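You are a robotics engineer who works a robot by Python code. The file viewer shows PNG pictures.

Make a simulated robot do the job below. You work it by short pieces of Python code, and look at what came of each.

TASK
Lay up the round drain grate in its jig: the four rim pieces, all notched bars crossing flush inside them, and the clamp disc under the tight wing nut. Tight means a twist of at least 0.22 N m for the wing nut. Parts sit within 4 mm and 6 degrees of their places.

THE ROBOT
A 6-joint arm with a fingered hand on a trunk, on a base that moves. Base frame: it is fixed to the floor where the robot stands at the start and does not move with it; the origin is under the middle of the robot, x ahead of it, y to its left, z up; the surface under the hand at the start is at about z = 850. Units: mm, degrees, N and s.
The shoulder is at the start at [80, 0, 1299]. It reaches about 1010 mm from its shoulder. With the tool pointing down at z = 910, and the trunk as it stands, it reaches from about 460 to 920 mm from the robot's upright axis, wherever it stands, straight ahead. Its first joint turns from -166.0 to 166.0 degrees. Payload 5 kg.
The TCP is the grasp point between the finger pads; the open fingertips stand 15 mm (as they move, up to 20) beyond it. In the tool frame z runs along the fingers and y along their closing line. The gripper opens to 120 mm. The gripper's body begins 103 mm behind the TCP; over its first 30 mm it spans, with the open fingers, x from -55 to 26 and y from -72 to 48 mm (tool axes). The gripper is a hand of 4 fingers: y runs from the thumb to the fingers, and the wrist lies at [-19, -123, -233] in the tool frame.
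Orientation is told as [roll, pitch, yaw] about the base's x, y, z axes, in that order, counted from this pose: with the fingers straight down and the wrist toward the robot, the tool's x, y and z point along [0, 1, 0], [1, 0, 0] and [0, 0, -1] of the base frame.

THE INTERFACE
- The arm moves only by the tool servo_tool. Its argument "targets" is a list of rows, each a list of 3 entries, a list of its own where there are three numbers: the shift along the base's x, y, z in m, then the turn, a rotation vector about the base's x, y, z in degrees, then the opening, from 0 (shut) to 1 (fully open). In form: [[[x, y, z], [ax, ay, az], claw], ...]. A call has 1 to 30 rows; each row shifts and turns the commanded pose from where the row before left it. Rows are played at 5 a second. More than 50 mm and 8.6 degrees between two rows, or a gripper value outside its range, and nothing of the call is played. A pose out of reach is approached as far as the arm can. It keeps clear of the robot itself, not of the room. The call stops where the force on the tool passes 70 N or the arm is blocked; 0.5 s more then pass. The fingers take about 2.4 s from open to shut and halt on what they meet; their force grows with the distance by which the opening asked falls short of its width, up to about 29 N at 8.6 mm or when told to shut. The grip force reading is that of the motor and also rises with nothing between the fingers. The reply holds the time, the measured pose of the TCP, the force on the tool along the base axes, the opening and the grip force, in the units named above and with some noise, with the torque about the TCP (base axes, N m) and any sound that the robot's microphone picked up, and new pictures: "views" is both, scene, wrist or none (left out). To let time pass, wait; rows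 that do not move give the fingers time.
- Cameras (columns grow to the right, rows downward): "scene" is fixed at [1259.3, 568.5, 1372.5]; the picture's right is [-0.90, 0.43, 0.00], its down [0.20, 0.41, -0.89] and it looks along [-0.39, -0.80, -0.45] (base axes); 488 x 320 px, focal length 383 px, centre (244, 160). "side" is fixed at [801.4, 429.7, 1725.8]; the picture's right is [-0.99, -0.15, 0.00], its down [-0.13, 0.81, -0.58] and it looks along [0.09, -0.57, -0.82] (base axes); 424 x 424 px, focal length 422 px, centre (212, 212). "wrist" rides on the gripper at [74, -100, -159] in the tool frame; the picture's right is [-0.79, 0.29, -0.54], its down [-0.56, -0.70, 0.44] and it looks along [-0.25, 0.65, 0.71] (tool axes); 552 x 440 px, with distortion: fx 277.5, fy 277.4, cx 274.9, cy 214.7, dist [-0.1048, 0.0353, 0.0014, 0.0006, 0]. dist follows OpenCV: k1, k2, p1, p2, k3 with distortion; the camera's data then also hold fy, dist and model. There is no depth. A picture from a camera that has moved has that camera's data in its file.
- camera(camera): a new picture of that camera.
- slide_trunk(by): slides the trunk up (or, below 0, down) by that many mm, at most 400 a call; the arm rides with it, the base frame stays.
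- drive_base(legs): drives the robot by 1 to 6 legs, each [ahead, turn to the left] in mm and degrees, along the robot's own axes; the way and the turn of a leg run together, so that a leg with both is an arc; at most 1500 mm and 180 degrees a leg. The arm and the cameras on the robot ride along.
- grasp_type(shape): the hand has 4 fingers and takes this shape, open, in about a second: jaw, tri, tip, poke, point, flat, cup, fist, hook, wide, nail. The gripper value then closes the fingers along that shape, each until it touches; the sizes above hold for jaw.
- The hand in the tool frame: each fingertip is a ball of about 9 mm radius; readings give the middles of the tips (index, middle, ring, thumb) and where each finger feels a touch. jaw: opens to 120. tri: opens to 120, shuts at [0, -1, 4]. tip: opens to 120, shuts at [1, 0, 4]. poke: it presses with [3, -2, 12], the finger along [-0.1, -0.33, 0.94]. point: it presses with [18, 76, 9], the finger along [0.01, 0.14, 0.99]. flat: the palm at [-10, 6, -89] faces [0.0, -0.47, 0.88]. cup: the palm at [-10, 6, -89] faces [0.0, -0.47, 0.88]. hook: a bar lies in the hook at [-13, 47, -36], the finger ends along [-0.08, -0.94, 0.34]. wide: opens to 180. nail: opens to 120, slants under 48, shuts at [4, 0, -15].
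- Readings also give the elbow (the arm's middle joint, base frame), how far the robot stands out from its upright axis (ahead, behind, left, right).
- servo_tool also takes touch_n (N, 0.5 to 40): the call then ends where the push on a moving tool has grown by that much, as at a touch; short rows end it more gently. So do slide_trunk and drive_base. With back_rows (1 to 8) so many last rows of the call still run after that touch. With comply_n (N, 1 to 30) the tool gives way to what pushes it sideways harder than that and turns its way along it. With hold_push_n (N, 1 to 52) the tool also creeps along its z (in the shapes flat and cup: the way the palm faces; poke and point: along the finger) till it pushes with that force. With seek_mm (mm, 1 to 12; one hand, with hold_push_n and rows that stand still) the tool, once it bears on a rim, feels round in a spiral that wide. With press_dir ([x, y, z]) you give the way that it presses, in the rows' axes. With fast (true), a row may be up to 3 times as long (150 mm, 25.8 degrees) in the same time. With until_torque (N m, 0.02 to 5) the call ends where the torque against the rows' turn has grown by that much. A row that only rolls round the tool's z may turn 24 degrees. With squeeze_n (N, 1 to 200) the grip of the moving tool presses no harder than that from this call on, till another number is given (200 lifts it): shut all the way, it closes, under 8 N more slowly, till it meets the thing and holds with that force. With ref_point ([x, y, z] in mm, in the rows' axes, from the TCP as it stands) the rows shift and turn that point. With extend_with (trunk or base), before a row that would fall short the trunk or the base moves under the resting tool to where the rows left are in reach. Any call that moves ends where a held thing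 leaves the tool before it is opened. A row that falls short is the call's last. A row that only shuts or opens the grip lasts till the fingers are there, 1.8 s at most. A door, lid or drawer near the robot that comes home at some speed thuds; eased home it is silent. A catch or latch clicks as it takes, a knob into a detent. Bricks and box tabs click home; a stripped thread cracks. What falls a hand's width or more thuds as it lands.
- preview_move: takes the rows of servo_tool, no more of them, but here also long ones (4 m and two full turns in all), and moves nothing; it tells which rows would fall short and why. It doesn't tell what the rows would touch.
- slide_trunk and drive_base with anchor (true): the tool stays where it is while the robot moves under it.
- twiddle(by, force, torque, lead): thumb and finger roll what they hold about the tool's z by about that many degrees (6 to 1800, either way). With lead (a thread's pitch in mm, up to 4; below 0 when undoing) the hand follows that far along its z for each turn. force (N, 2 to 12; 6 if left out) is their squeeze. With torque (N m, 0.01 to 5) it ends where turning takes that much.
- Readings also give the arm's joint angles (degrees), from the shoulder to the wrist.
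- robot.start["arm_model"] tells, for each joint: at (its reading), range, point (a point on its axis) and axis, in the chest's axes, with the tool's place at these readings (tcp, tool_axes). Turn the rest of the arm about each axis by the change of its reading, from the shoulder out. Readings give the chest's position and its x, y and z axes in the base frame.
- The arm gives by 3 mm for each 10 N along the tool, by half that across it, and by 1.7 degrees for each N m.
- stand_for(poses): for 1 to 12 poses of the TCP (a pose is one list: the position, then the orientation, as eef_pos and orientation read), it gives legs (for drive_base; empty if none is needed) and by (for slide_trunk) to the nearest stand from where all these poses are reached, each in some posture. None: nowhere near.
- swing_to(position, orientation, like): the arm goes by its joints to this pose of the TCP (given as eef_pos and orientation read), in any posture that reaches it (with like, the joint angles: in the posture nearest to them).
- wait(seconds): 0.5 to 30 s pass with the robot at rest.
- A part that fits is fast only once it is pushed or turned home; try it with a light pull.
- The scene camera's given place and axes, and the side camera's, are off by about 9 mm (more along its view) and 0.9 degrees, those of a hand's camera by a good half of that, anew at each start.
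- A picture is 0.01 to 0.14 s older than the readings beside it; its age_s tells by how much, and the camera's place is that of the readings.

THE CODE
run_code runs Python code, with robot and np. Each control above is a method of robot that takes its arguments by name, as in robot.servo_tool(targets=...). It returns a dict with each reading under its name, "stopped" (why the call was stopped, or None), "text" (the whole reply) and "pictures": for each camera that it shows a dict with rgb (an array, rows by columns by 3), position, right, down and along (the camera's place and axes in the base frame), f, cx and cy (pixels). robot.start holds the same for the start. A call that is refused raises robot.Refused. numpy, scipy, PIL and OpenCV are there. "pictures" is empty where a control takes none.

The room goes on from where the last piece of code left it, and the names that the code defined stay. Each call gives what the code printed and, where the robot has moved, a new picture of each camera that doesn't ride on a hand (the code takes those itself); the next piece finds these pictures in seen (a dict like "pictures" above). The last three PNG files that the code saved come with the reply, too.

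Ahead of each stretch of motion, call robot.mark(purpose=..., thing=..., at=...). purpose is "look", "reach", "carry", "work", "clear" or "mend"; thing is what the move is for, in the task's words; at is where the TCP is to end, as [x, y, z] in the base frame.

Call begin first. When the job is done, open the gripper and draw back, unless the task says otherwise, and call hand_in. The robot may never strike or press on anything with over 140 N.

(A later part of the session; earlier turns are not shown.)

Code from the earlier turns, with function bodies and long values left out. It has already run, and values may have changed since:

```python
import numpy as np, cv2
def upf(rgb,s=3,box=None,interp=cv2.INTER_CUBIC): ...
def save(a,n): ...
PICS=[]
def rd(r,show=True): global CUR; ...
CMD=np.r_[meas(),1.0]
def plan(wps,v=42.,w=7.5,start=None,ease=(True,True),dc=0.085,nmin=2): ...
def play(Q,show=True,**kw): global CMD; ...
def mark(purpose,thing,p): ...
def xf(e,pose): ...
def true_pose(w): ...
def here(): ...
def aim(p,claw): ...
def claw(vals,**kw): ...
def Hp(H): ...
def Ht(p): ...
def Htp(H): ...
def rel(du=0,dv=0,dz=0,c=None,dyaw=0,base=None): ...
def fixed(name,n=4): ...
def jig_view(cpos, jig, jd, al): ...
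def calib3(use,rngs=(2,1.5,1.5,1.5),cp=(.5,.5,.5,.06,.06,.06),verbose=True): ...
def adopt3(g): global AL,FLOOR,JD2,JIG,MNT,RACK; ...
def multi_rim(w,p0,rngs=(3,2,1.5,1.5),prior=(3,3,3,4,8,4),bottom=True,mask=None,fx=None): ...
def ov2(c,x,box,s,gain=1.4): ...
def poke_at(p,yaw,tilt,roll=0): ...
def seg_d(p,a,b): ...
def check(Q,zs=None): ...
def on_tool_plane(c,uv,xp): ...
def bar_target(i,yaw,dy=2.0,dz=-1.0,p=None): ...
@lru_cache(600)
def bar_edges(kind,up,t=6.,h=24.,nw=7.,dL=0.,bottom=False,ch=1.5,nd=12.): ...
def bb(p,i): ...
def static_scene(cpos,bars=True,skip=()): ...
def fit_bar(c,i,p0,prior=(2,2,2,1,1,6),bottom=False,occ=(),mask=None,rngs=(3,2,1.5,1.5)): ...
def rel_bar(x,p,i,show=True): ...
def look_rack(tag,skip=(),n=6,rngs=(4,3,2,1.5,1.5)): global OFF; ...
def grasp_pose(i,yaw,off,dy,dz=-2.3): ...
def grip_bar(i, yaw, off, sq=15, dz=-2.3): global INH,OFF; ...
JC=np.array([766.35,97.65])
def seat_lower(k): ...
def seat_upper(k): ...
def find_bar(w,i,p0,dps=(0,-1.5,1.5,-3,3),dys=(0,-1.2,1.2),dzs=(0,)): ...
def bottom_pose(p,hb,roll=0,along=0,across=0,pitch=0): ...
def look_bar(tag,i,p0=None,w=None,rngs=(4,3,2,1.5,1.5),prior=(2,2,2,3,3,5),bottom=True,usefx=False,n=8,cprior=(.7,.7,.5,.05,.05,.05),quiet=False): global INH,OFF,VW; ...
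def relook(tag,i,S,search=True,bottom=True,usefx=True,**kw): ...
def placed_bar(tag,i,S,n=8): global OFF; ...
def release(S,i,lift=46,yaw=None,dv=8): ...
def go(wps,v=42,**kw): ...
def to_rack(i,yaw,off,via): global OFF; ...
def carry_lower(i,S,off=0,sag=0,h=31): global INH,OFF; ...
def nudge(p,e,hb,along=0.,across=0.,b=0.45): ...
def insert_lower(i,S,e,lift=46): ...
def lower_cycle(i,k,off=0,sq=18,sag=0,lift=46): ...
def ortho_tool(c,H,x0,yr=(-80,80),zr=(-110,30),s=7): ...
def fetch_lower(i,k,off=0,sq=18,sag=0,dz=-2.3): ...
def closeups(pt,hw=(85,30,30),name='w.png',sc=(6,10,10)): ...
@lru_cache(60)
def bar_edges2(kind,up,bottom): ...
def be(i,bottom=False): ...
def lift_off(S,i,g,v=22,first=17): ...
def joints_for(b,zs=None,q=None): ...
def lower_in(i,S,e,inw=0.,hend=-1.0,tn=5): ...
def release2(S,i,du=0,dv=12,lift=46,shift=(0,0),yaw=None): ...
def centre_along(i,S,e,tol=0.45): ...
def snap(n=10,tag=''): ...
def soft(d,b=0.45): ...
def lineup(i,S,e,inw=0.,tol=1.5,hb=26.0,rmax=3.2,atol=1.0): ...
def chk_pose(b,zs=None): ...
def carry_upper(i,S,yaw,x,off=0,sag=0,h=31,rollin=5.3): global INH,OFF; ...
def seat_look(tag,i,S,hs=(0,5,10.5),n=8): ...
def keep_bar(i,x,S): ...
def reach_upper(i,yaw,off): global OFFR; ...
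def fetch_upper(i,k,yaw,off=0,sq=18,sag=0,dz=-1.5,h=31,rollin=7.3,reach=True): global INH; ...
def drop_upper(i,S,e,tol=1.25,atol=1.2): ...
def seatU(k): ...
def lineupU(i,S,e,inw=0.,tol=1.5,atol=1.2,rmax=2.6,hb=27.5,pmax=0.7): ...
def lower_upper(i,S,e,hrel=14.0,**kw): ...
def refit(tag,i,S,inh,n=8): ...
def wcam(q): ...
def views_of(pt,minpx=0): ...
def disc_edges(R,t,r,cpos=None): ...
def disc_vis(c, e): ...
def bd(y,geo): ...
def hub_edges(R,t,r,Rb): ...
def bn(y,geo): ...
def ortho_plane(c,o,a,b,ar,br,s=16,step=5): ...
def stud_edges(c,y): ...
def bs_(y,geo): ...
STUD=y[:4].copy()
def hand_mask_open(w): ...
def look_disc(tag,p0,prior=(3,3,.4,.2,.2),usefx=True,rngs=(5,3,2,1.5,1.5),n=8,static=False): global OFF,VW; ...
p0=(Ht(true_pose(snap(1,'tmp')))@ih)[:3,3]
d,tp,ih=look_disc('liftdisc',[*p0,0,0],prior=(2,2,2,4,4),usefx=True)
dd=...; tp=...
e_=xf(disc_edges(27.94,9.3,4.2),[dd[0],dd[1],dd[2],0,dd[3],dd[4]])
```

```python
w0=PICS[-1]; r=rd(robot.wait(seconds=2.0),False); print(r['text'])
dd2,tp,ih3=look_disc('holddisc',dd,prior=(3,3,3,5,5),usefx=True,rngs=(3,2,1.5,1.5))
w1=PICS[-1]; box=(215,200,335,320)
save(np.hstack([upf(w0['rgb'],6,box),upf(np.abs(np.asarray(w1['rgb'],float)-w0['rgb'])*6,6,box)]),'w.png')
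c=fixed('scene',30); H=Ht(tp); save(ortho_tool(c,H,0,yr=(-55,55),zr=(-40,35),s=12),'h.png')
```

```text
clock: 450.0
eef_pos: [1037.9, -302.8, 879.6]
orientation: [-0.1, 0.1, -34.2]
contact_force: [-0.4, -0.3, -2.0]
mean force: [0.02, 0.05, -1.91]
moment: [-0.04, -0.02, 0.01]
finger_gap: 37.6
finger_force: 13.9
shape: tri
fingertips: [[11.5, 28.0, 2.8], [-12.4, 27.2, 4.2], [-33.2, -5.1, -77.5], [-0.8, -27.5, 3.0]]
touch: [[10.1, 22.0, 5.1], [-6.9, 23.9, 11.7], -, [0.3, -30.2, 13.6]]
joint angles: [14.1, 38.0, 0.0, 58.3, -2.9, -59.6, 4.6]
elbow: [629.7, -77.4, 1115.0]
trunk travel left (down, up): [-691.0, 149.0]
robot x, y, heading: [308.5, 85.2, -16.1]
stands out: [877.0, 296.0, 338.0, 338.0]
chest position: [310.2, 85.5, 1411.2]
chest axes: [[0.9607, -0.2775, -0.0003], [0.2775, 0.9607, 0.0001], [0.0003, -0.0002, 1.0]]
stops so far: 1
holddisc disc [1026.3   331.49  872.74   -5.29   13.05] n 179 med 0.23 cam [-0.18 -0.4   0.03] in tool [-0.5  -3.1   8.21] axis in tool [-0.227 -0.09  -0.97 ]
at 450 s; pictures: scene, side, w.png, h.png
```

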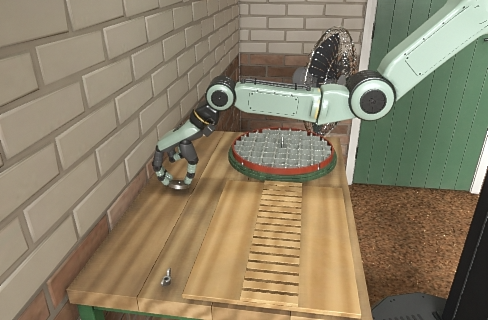

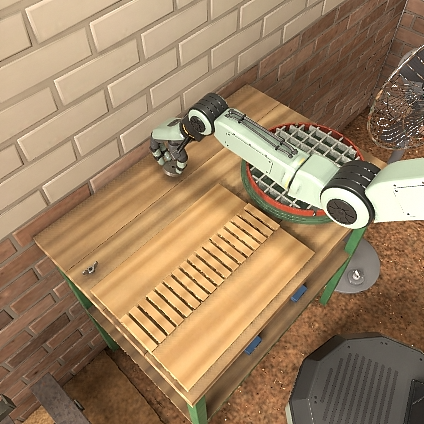

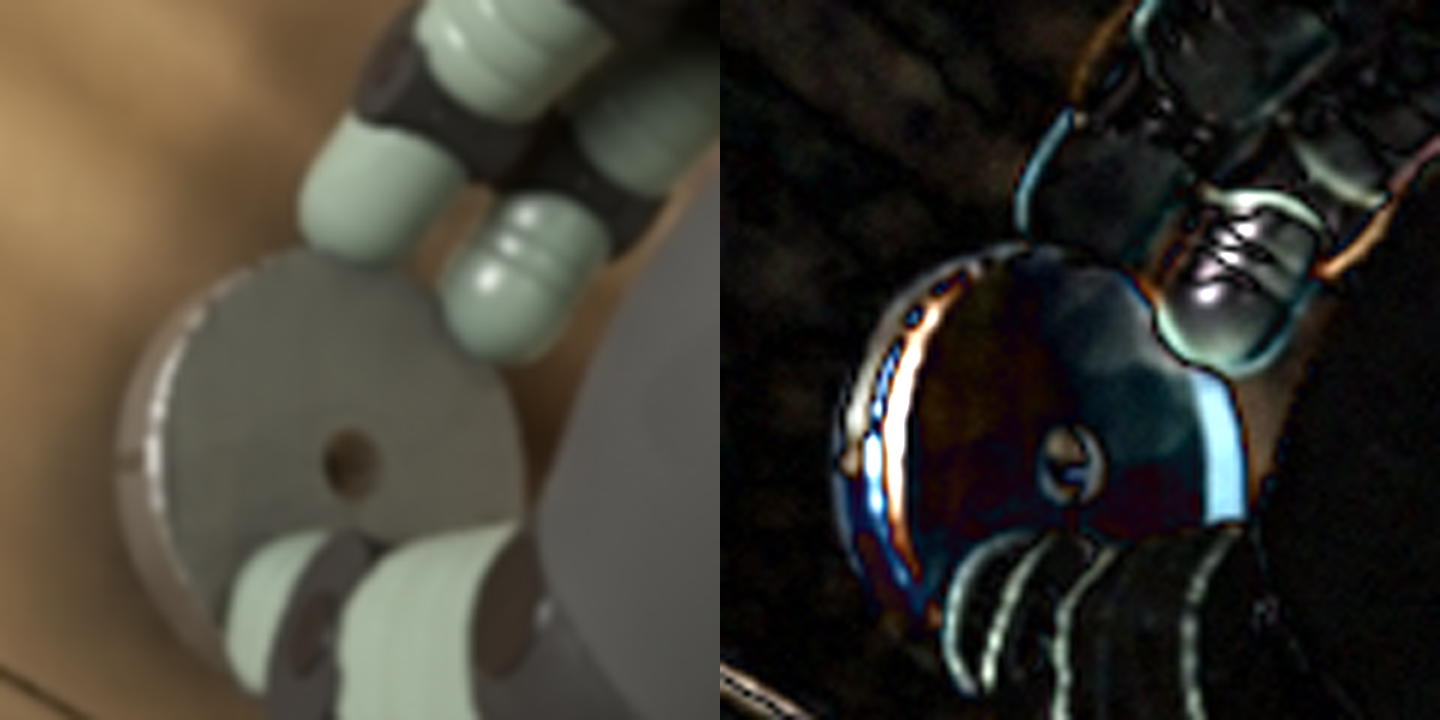

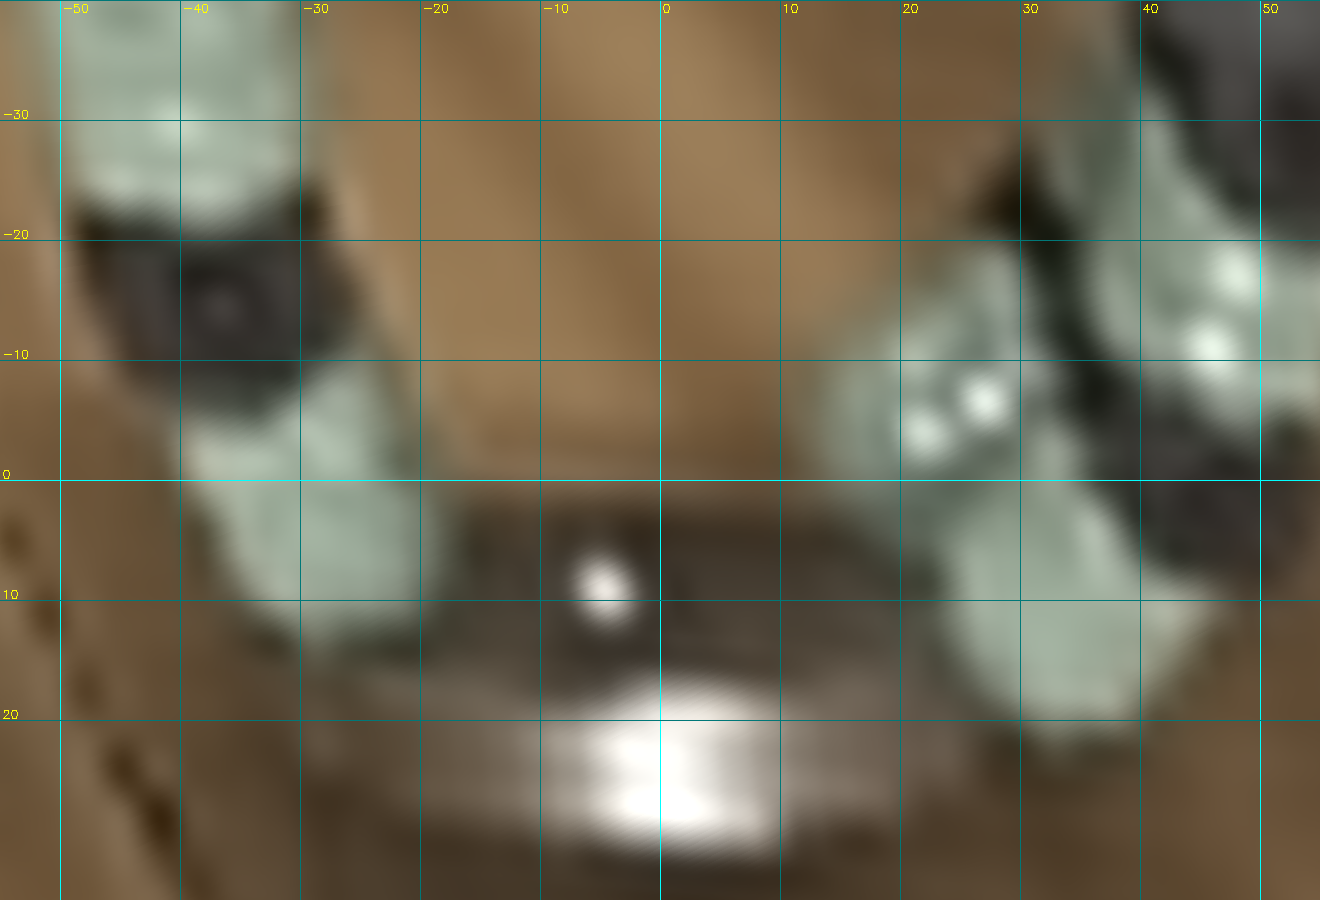

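```python
mark('mend','clamp disc',rel(0,0,-8))
r=play([rel(0,0,-1.5),rel(0,0,-3.2),rel(0,0,-3.6),rel(0,0,-3.6,0.44),rel(0,0,-3.6,0.54)])
d,tp,ih=look_disc('downdisc',[dd2[0],dd2[1],861.6,0,0],prior=(4,4,.4,.2,.2),usefx=True,rngs=(7,5,3,2,1.5,1.5)); closeups(d,hw=(70,25,25),sc=(7,10,10)); print(tp,CUR['fingertips'])
```

```text
t 452.3 pose [1027.75, 333.26, 874.2, -0.05, -0.1, -0.1] err [0.57, 1.84, -2.1, 0.0, -0.1, 0.0] F [-0.7, -0.1, 0.1] M [-0.01, 0.01, 0.02] gap 62.3 ff 0.1 tips [12.3, 41.8, 5.4] [0.1, -42.0, 4.4] ['mean force: [0.06, 0.08, -0.61]']
downdisc disc [1025.54  334.88  861.69   -0.04   -0.05] n 217 med 0.24 cam [-0.16  0.02 -0.26] in tool [ 3.21 -2.36 13.82] axis in tool [ 0.    -0.002 -1.   ]
[1027.91156381  331.67587042  875.51572873   -0.05313326   -0.04972155   -0.04714207] [[12.3, 41.8, 5.4], [-11.3, 41.2, 3.8], [-33.0, -7.6, -64.9], [0.1, -42.0, 4.4]]
at 452 s; pictures: scene, side, w.png, f.png
```

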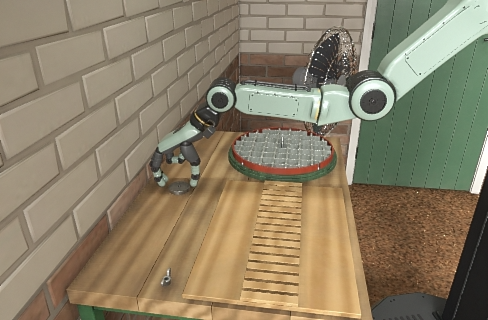

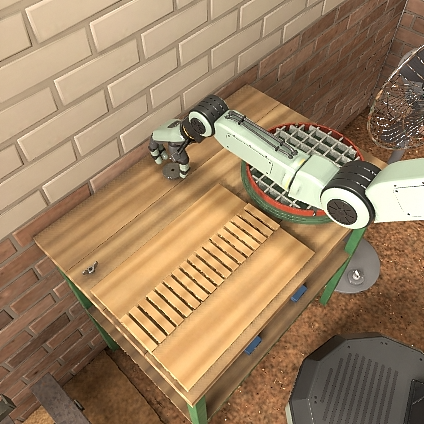

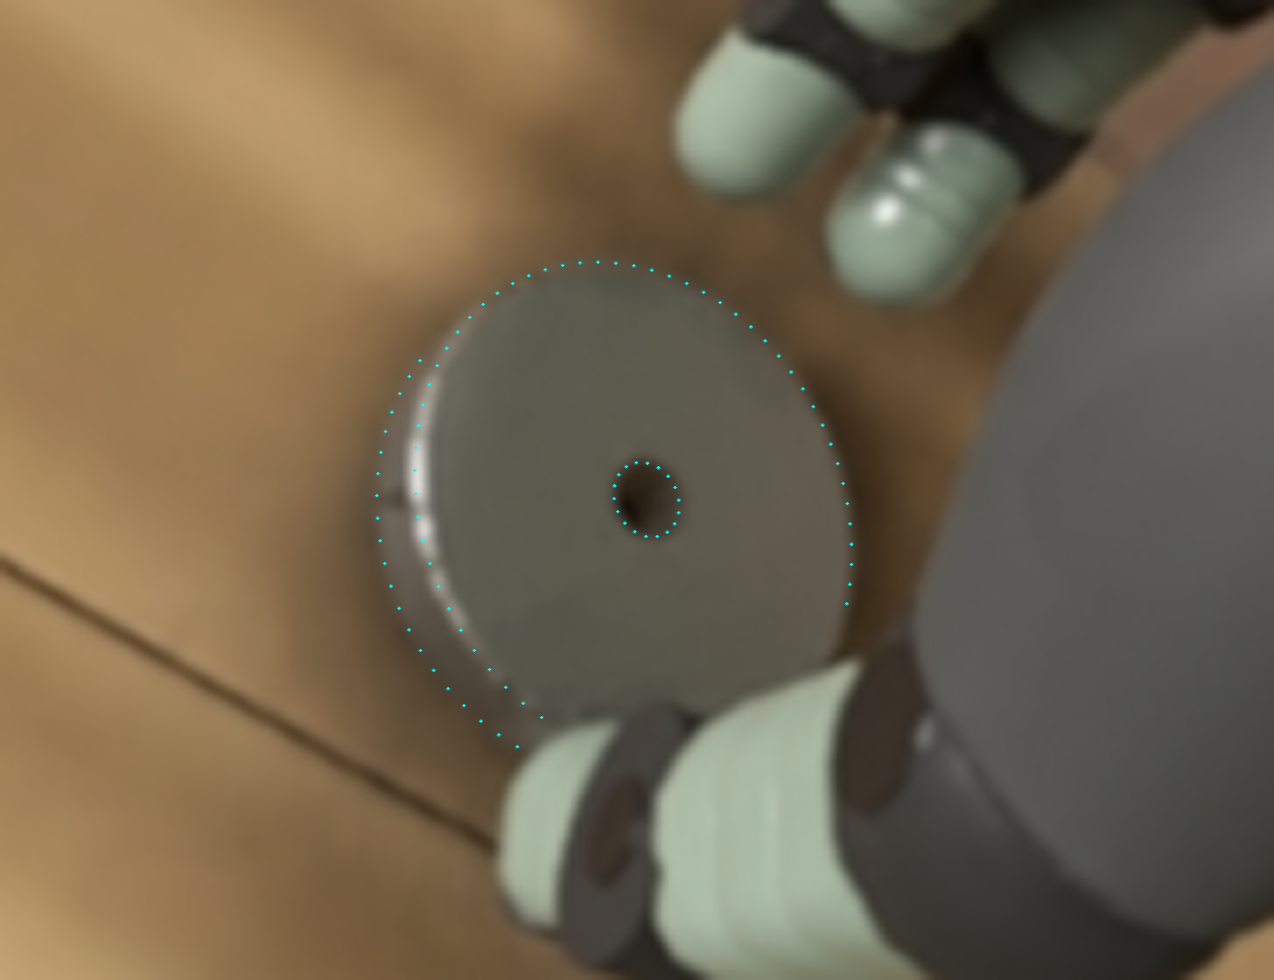

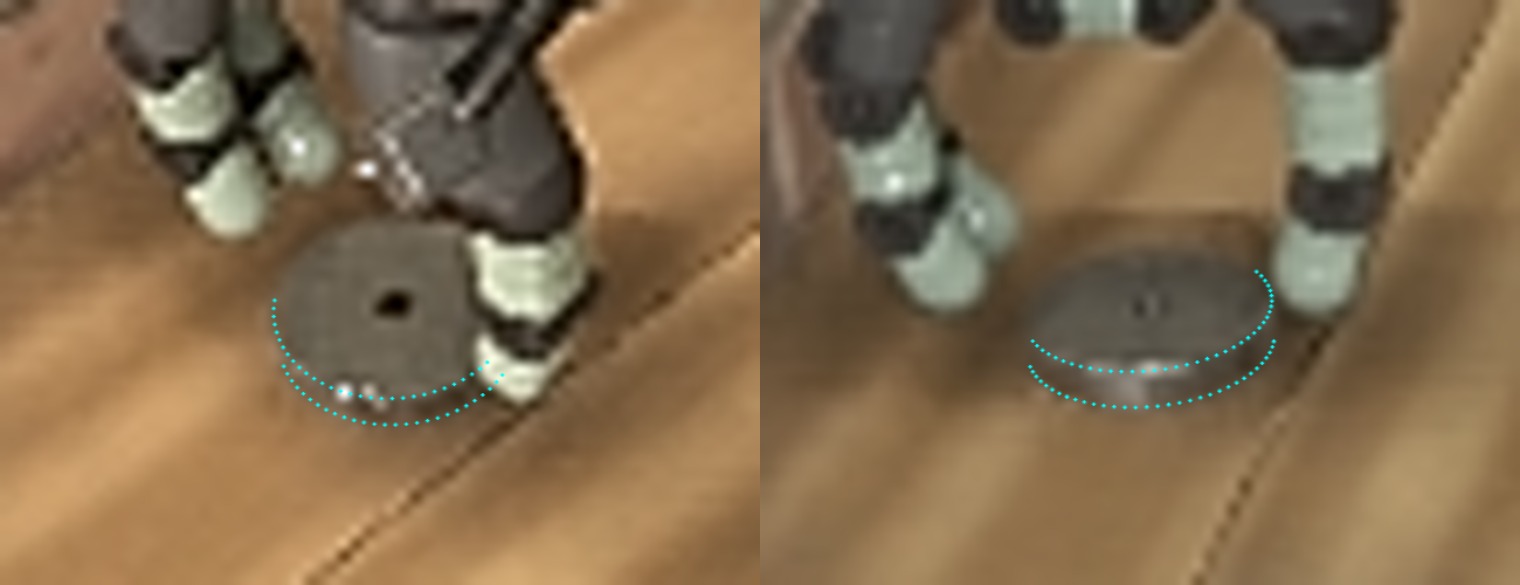

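```python
r=play(plan([rel(-1.9,2.8,-4.4)],v=2.5,nmin=3),show=False)
d,tp,ih=look_disc('atdisc2',d,prior=(2,2,.3,.2,.2),usefx=False); print(tp,CUR['fingertips'])
```

```text
atdisc2 disc [1025.09  335.23  861.66   -0.04   -0.08] n 85 med 0.25 cam [ 0.06 -0.04  0.1 ] in tool [ 0.89 -0.78  8.95] axis in tool [ 0.    -0.004 -1.   ]
[1025.89542187  334.34126985  870.60629797   -0.07850263   -0.2048108    -0.05119998] [[12.3, 41.8, 5.4], [-11.3, 41.2, 3.8], [-33.0, -7.6, -64.9], [0.1, -42.0, 4.4]]
at 453 s; pictures: scene, side
```

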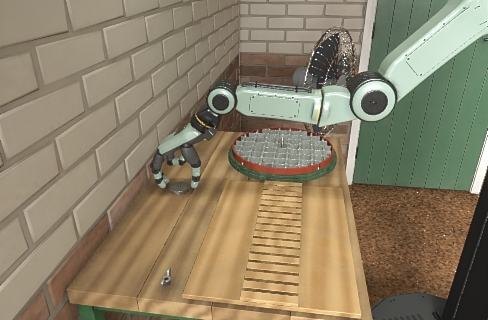

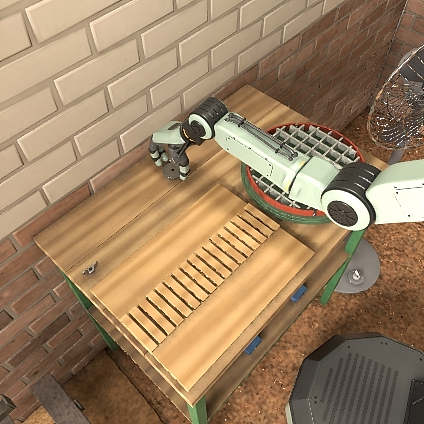

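```python
r=claw([0.0,0.0,0.0],squeeze_n=12)
d,tp,ih=look_disc('gripdisc2',d,prior=(2,2,.5,1,1),usefx=False); closeups(d,hw=(70,25,25),sc=(7,10,10)); print(tp,CUR['fingertips'])
```

```text
t 455.2 pose [1026.75, 333.31, 871.6, -0.05, -0.0, 0.0] err [1.47, -0.92, -0.3, -0.0, -0.0, 0.1] F [1.4, -0.7, 3.4] M [-0.01, -0.06, -0.04] gap 37.5 ff 9.0 tips [11.3, 24.5, 4.1] [0.3, -26.7, 3.4] ['mean force: [0.25, -0.66, 1.21]', 'touch: [[10.9, 22.4, 12.3], [-6.4, 24.2, 13.9], -, [1.9, -30.1, 14.6]]']
gripdisc2 disc [1024.13  335.3   861.66   -0.16   -0.16] n 64 med 0.16 cam [ 0.12 -0.01  0.  ] in tool [ 0.91 -2.52 10.39] axis in tool [ 0.003 -0.002 -1.   ]
[1026.6529057   334.38948614  872.04346326   -0.12539784    0.01817521   -0.00616033] [[11.3, 24.5, 4.1], [-10.6, 27.0, 3.7], [-33.7, -8.1, -71.2], [0.3, -26.7, 3.4]]
at 455 s; pictures: scene, side, w.png
```

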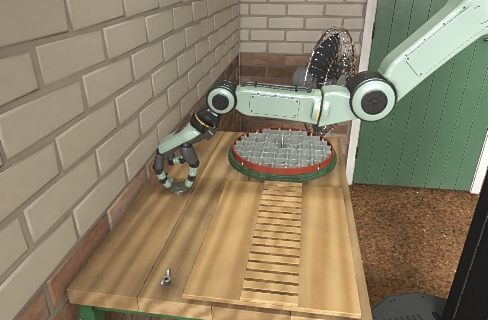

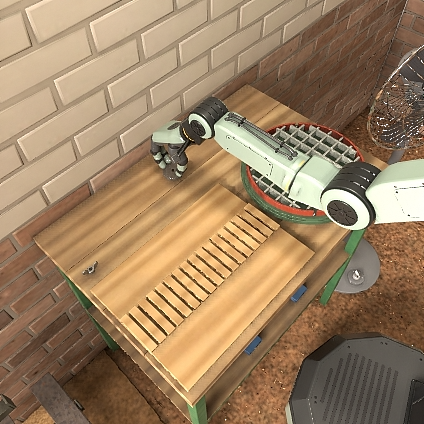

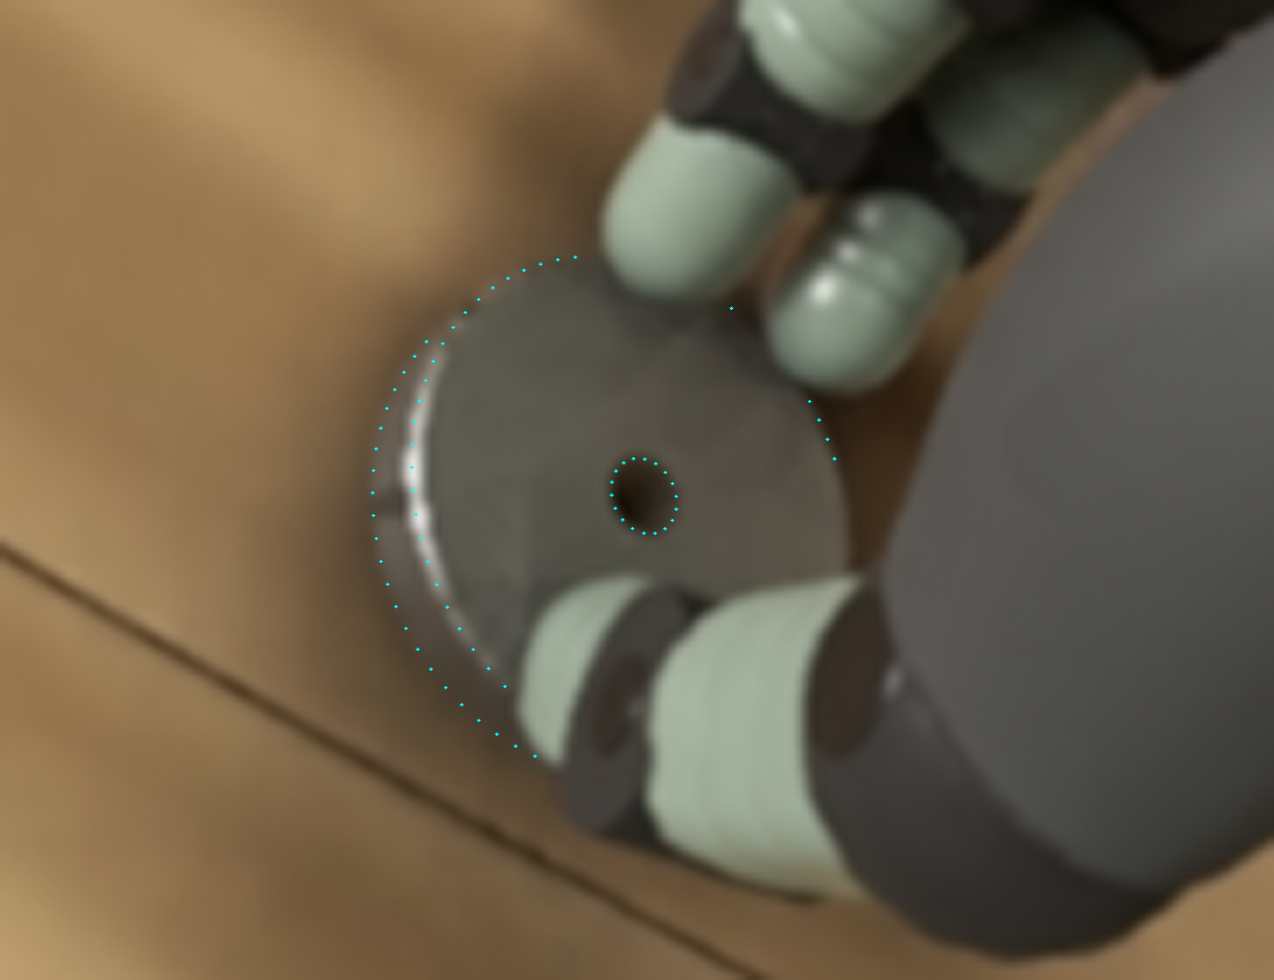

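```python
mark('carry','clamp disc',[JC[0],JC[1],912])
r=play([rel(0,0,0.5),rel(0,0,2),rel(0,0,5),rel(0,0,9),rel(0,0,12),rel(0,0,13)])
def disc_pred(ih):
    tp=here(); p=Hp(Ht(tp)@ih); n=(Ht(tp)@ih)[:3,2]
    return [p[0],p[1],p[2],np.degrees(np.arcsin(n[0])),-np.degrees(np.arcsin(n[1]))]
d,tp,ih=look_disc('liftdisc2',disc_pred(ih),prior=(2,2,2,4,4),usefx=True); closeups(d,hw=(70,25,25),sc=(7,10,10)); print(tp,CUR['fingertips'])
```

```text
t 456.9 pose [1025.63, 334.97, 885.3, -0.05, -0.2, -0.0] err [0.35, 0.74, 0.4, 0.0, -0.2, 0.1] F [-0.5, -0.5, -1.8] M [0.04, -0.02, -0.02] gap 36.3 ff 11.9 tips [10.6, 23.0, 3.8] [0.6, -27.3, 2.7] ['touch: [[5.8, 24.0, 13.9], [-6.5, 24.9, 14.7], -, [1.5, -29.7, 14.0]]']
liftdisc2 disc [1023.48  336.79  873.79    1.      2.26] n 190 med 0.35 cam [-0.01 -0.11  0.  ] in tool [ 1.2  -2.52 10.49] axis in tool [-0.04   0.015 -0.999]
[1026.02320993  335.59629725  884.27236439   -0.0500203    -0.15643095   -0.03394358] [[10.6, 23.0, 3.8], [-10.6, 27.0, 3.7], [-32.8, -5.1, -76.9], [0.6, -27.3, 2.7]]
at 457 s; pictures: scene, side, w.png, f.png
```

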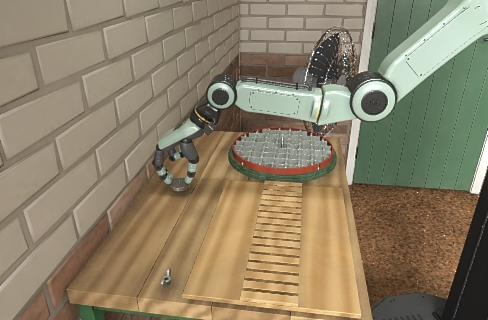

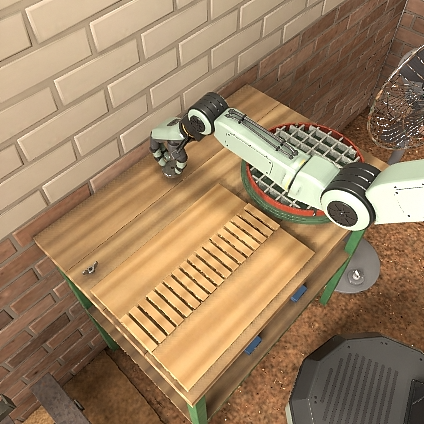

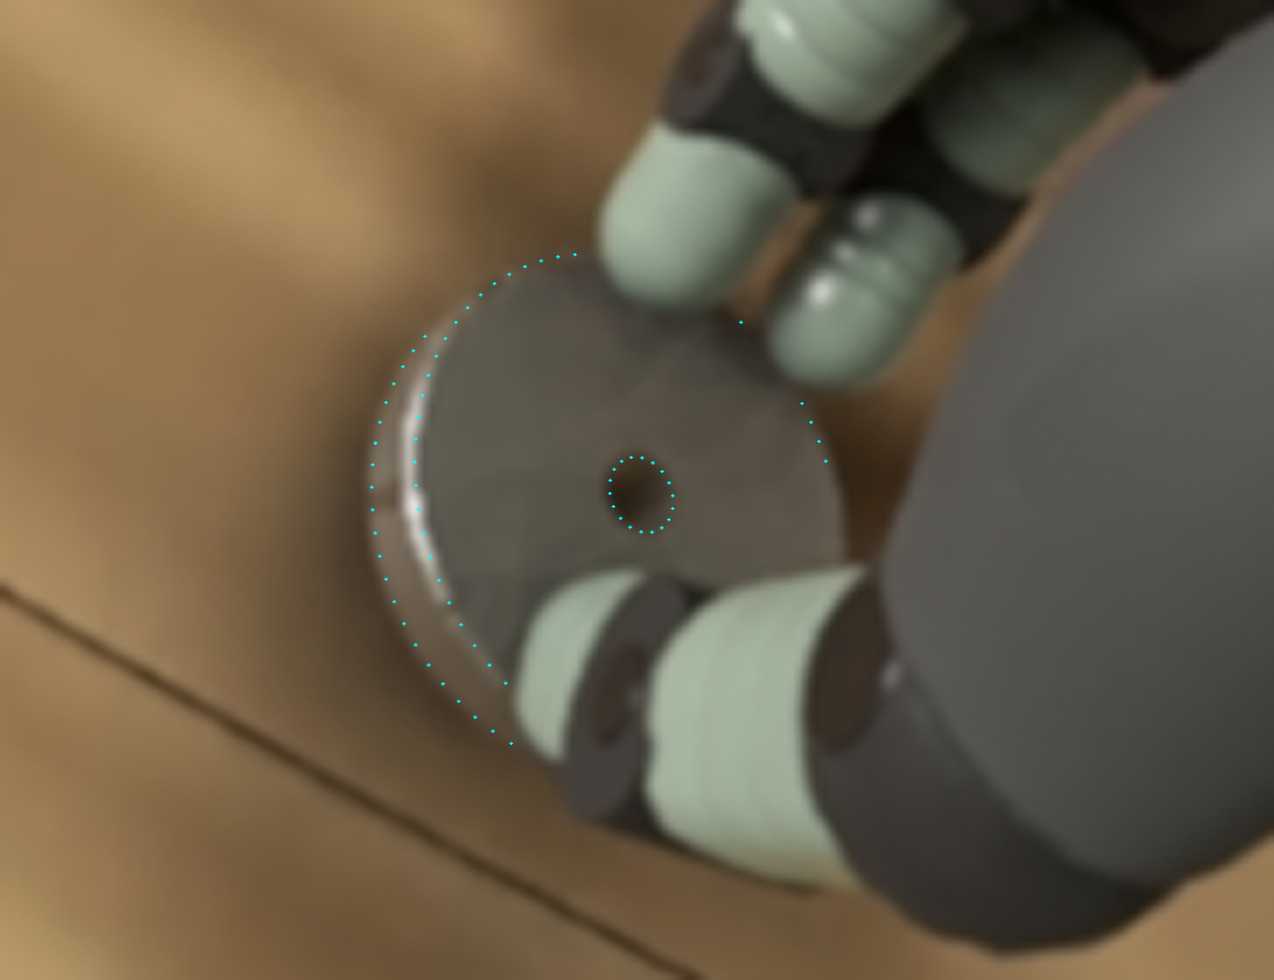

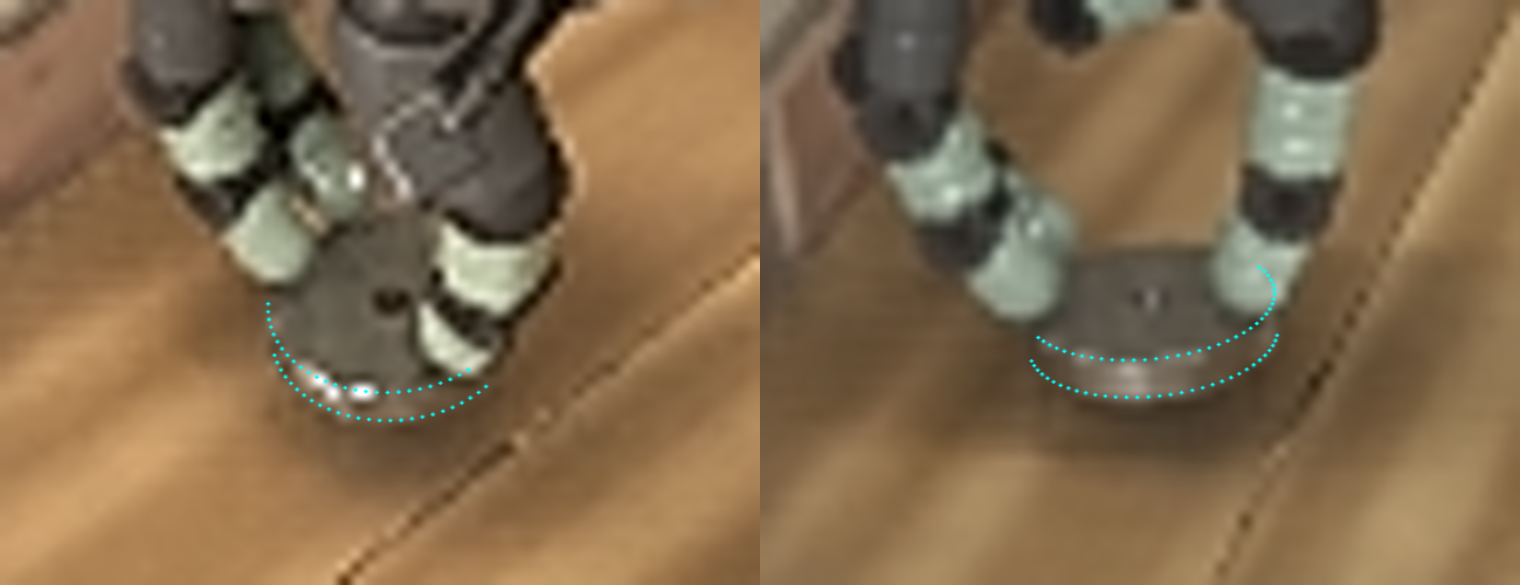

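```python
INH=ih.copy(); OFF=np.array([0.5,0.3,0,0,0,0])
g=aim([STUD[0]-ih[1,3],STUD[1]-ih[0,3],921+6+9.5+11,0,0,0],0); c=CMD.copy()
r=go([rel(-8,-6,22,base=c),np.r_[(c[0]+g[0])/2,(c[1]+g[1])/2,952,0,0,0,0],rel(12,11,9,base=g),g],v=30); print(r['stopped'],r['text'])
d,tp,ih=look_disc('overstud',disc_pred(ih),prior=(2,2,2,4,4),usefx=True,static=True); closeups(d,hw=(70,25,25),sc=(7,10,10)); print(tp,CUR['fingertips'])
```

```text
n 16 q4min 63 q6min -92 arm-over-bench 121 fan 99 err 0.0
None clock: 460.5
eef_pos: [688.5, -351.2, 943.8]
orientation: [0.1, 0.1, -34.2]
contact_force: [-0.8, 0.5, -1.5]
moment: [-0.05, 0.05, 0.0]
finger_gap: 36.0
finger_force: 12.2
shape: tri
fingertips: [[10.6, 23.0, 3.8], [-10.6, 27.0, 3.7], [-32.8, -5.1, -76.9], [0.6, -27.3, 2.7]]
touch: [[6.6, 24.0, 14.2], [-5.9, 23.9, 14.0], -, [0.1, -28.9, 14.9]]
joint angles: [46.0, 9.8, 0.0, 114.9, 16.3, -91.1, -22.7]
elbow: [434.8, -33.3, 1016.0]
joints allow a turn about the tool's z of: [90.0, -60.0]
trunk travel left (down, up): [-691.0, 149.0]
robot x, y, heading: [308.5, 85.1, -16.1]
stands out: [555.0, 296.0, 338.0, 380.0]
chest position: [309.9, 84.4, 1410.9]
chest axes: [[0.9607, -0.2774, -0.0001], [0.2774, 0.9607, 0.0001], [0.0001, -0.0002, 1.0]]
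stops so far: 1
overstud disc [765.26  98.5  933.48  -0.54  -1.17] n 1392 med 0.32 cam [ 0.35  0.24 -0.08] in tool [ 2.09 -2.55 11.27] axis in tool [ 0.02  -0.011 -1.   ]
[767.81764754  96.41319724 944.74652574  -0.08595871  -0.06160464  -0.02771894] [[10.6, 23.0, 3.8], [-10.6, 27.0, 3.7], [-32.8, -5.1, -76.9], [0.6, -27.3, 2.7]]
at 461 s; pictures: scene, side, w.png, f.png
```

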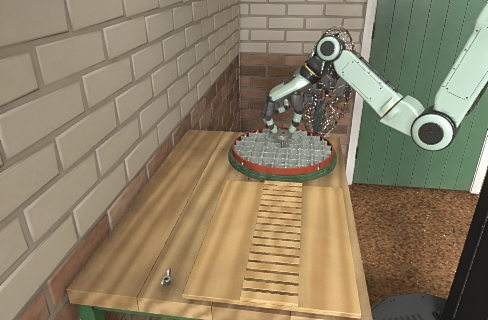

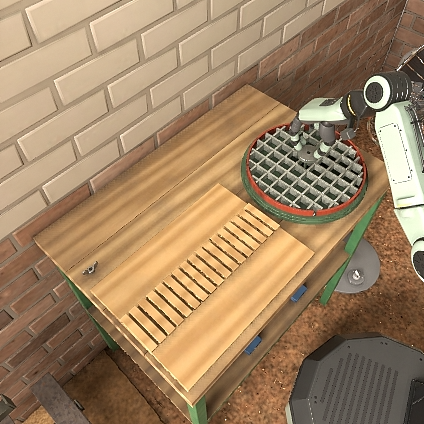

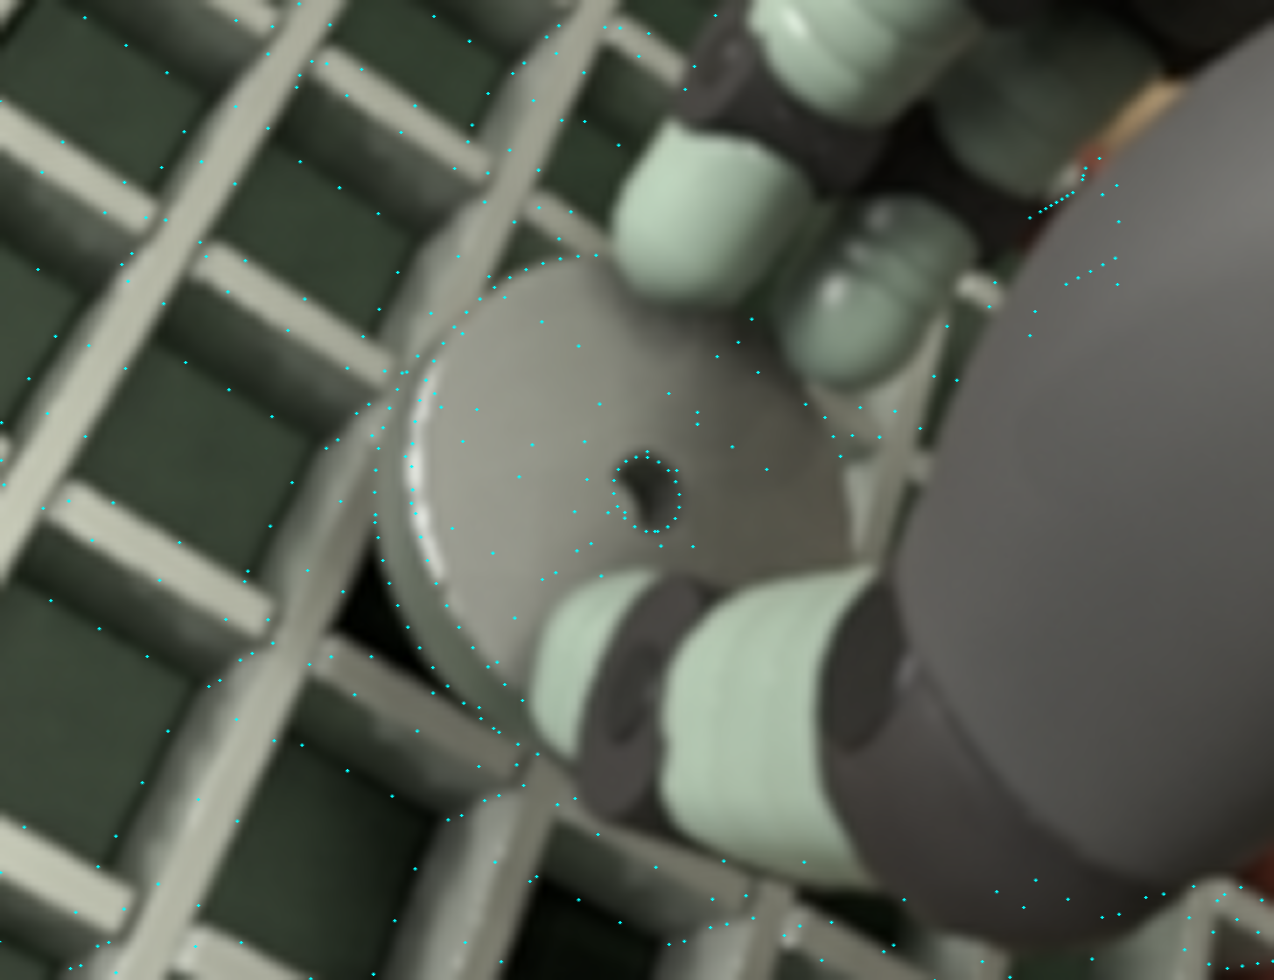

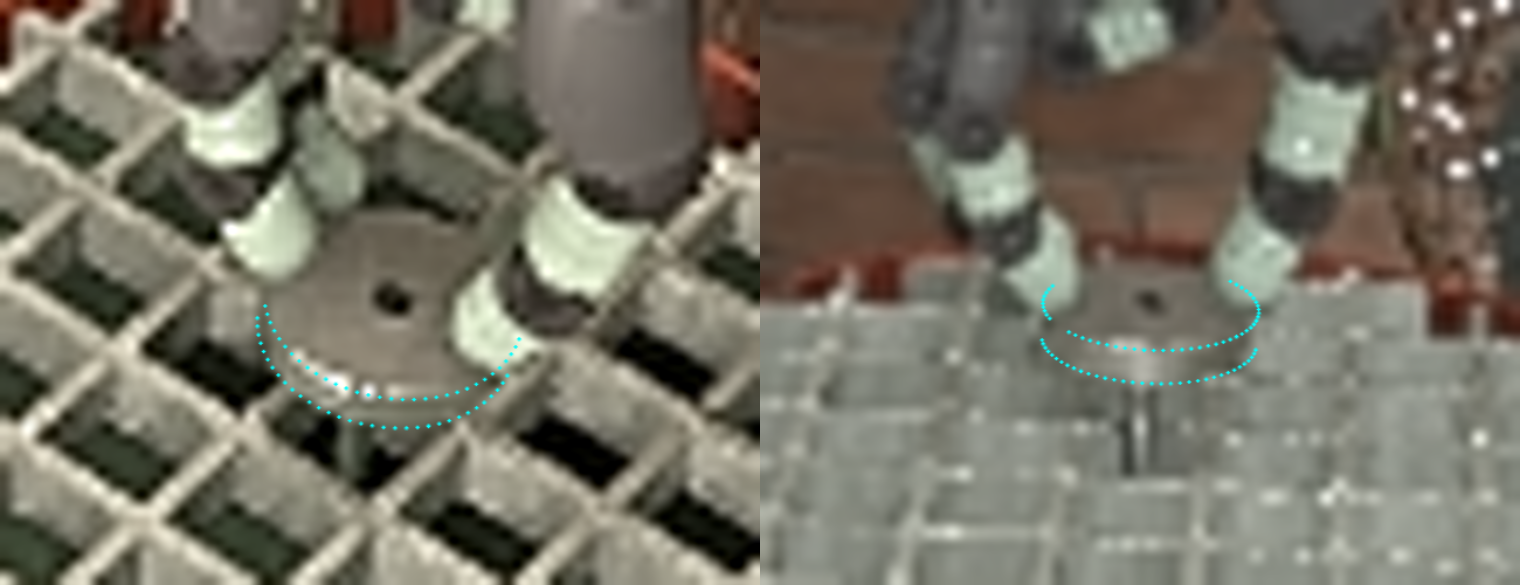

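```python
g1=rel(0.8,-0.7,-1.0); g2=rel(0.8,-0.7,-10)
r=play(np.vstack([[rel(0.4,-0.35,-0.3),g1],plan([g2],start=g1,v=1.6,nmin=3,ease=(False,False))]),touch_n=3.5)
d,tp,ih=look_disc('onstud',disc_pred(ih),prior=(1.5,1.5,1.5,3,3),usefx=True,static=True); closeups(d,hw=(70,25,25),sc=(7,10,10)); print(tp,CUR['fingertips'],d[:2]-STUD[:2])
```

```text
t 462.6 pose [770.22, 97.29, 936.2, -0.05, -0.2, -0.0] err [1.04, 1.94, -1.3, -0.05, -0.2, -0.0] F [0.4, -0.7, -1.2] M [0.01, -0.01, -0.02] gap 36.1 ff 11.8 tips [10.6, 23.0, 3.8] [0.6, -27.3, 2.7] ['touch: [[6.5, 23.8, 13.5], [-6.5, 23.2, 14.2], -, [0.8, -28.7, 14.2]]']
onstud disc [767.01  98.1  925.31   0.13  -1.24] n 1365 med 0.32 cam [ 0.11 -0.33 -0.25] in tool [ 2.41 -2.79 10.65] axis in tool [ 0.022  0.    -1.   ]
[769.81280984  95.68584362 935.95545102  -0.13666587  -0.10132667   0.01001453] [[10.6, 23.0, 3.8], [-10.6, 27.0, 3.7], [-32.8, -5.1, -76.9], [0.6, -27.3, 2.7]] [0.65229038 0.55875057]
at 463 s; pictures: scene, side, w.png, f.png
```

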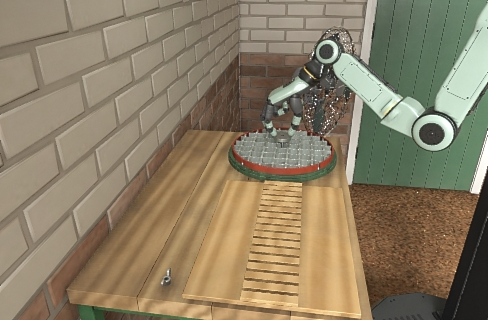

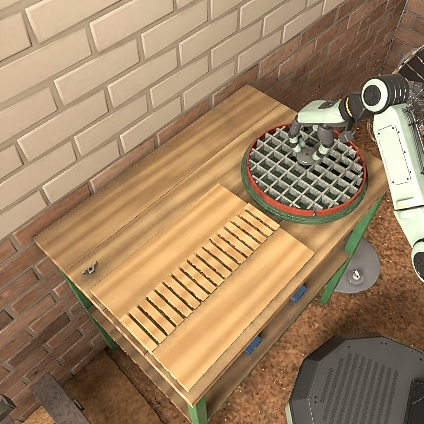

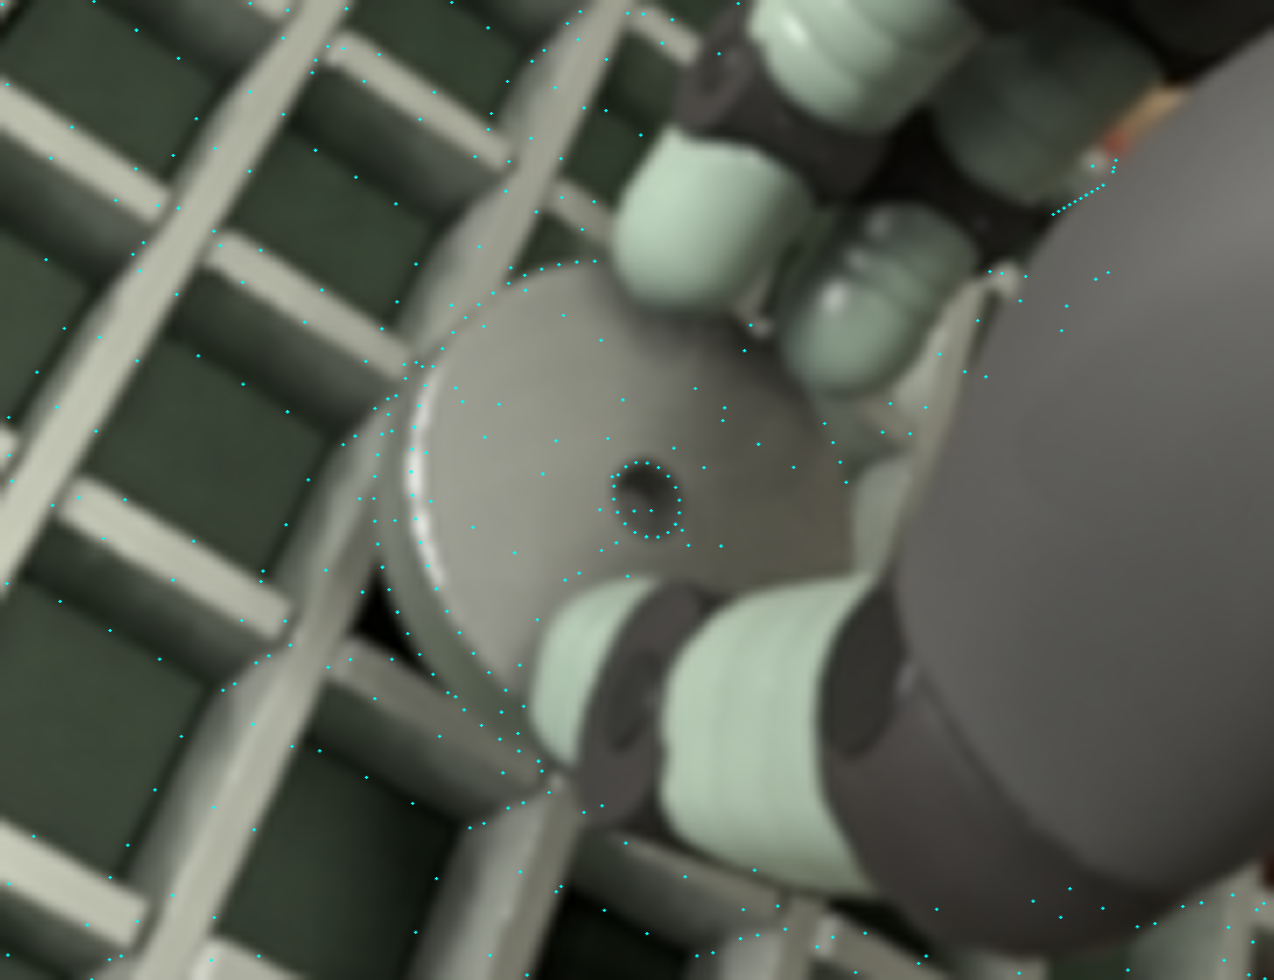

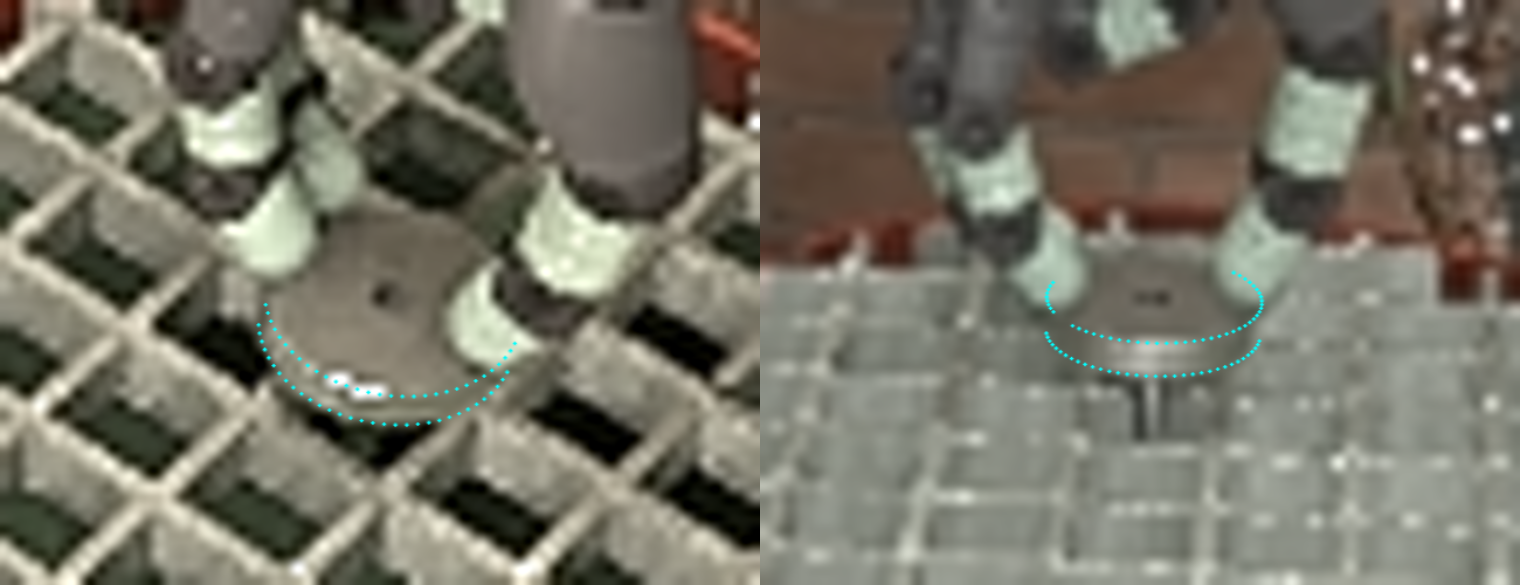

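```python
r=play(plan([rel(-0.3,-0.3,-19),rel(-0.3,-0.3,-25.5)],v=4.0,nmin=3),touch_n=5)
d,tp,ih=look_disc('seatdisc',disc_pred(ih),prior=(1.5,1.5,1.5,3,3),usefx=True,static=True); closeups(d,hw=(70,25,25),sc=(7,10,10)); print(tp,CUR['fingertips'],d[:2]-STUD[:2])
```

```text
t 464.7 pose [768.84, 96.47, 913.2, -0.05, -0.1, -0.0] err [-0.04, 1.43, 1.2, -0.05, -0.1, -0.0] F [-0.4, -0.5, 0.7] M [0.01, 0.02, 0.01] gap 36.1 ff 12.4 tips [10.6, 23.0, 3.8] [0.6, -27.3, 2.7] ['touch: [[6.6, 23.6, 14.0], [-5.8, 24.3, 14.2], -, [0.1, -29.3, 13.7]]']
seatdisc disc [766.27  97.46 900.99   0.19  -0.99] n 1254 med 0.33 cam [-0.79  0.47  0.45] in tool [ 2.51 -2.9  11.15] axis in tool [ 0.016  0.002 -1.   ]
[769.18589881  94.96366049 912.13904056  -0.09777801  -0.10363587  -0.05451731] [[10.6, 23.0, 3.8], [-10.6, 27.0, 3.7], [-32.8, -5.1, -76.9], [0.6, -27.3, 2.7]] [-0.0890504  -0.07600972]
at 465 s; pictures: scene, side, w.png, f.png
```

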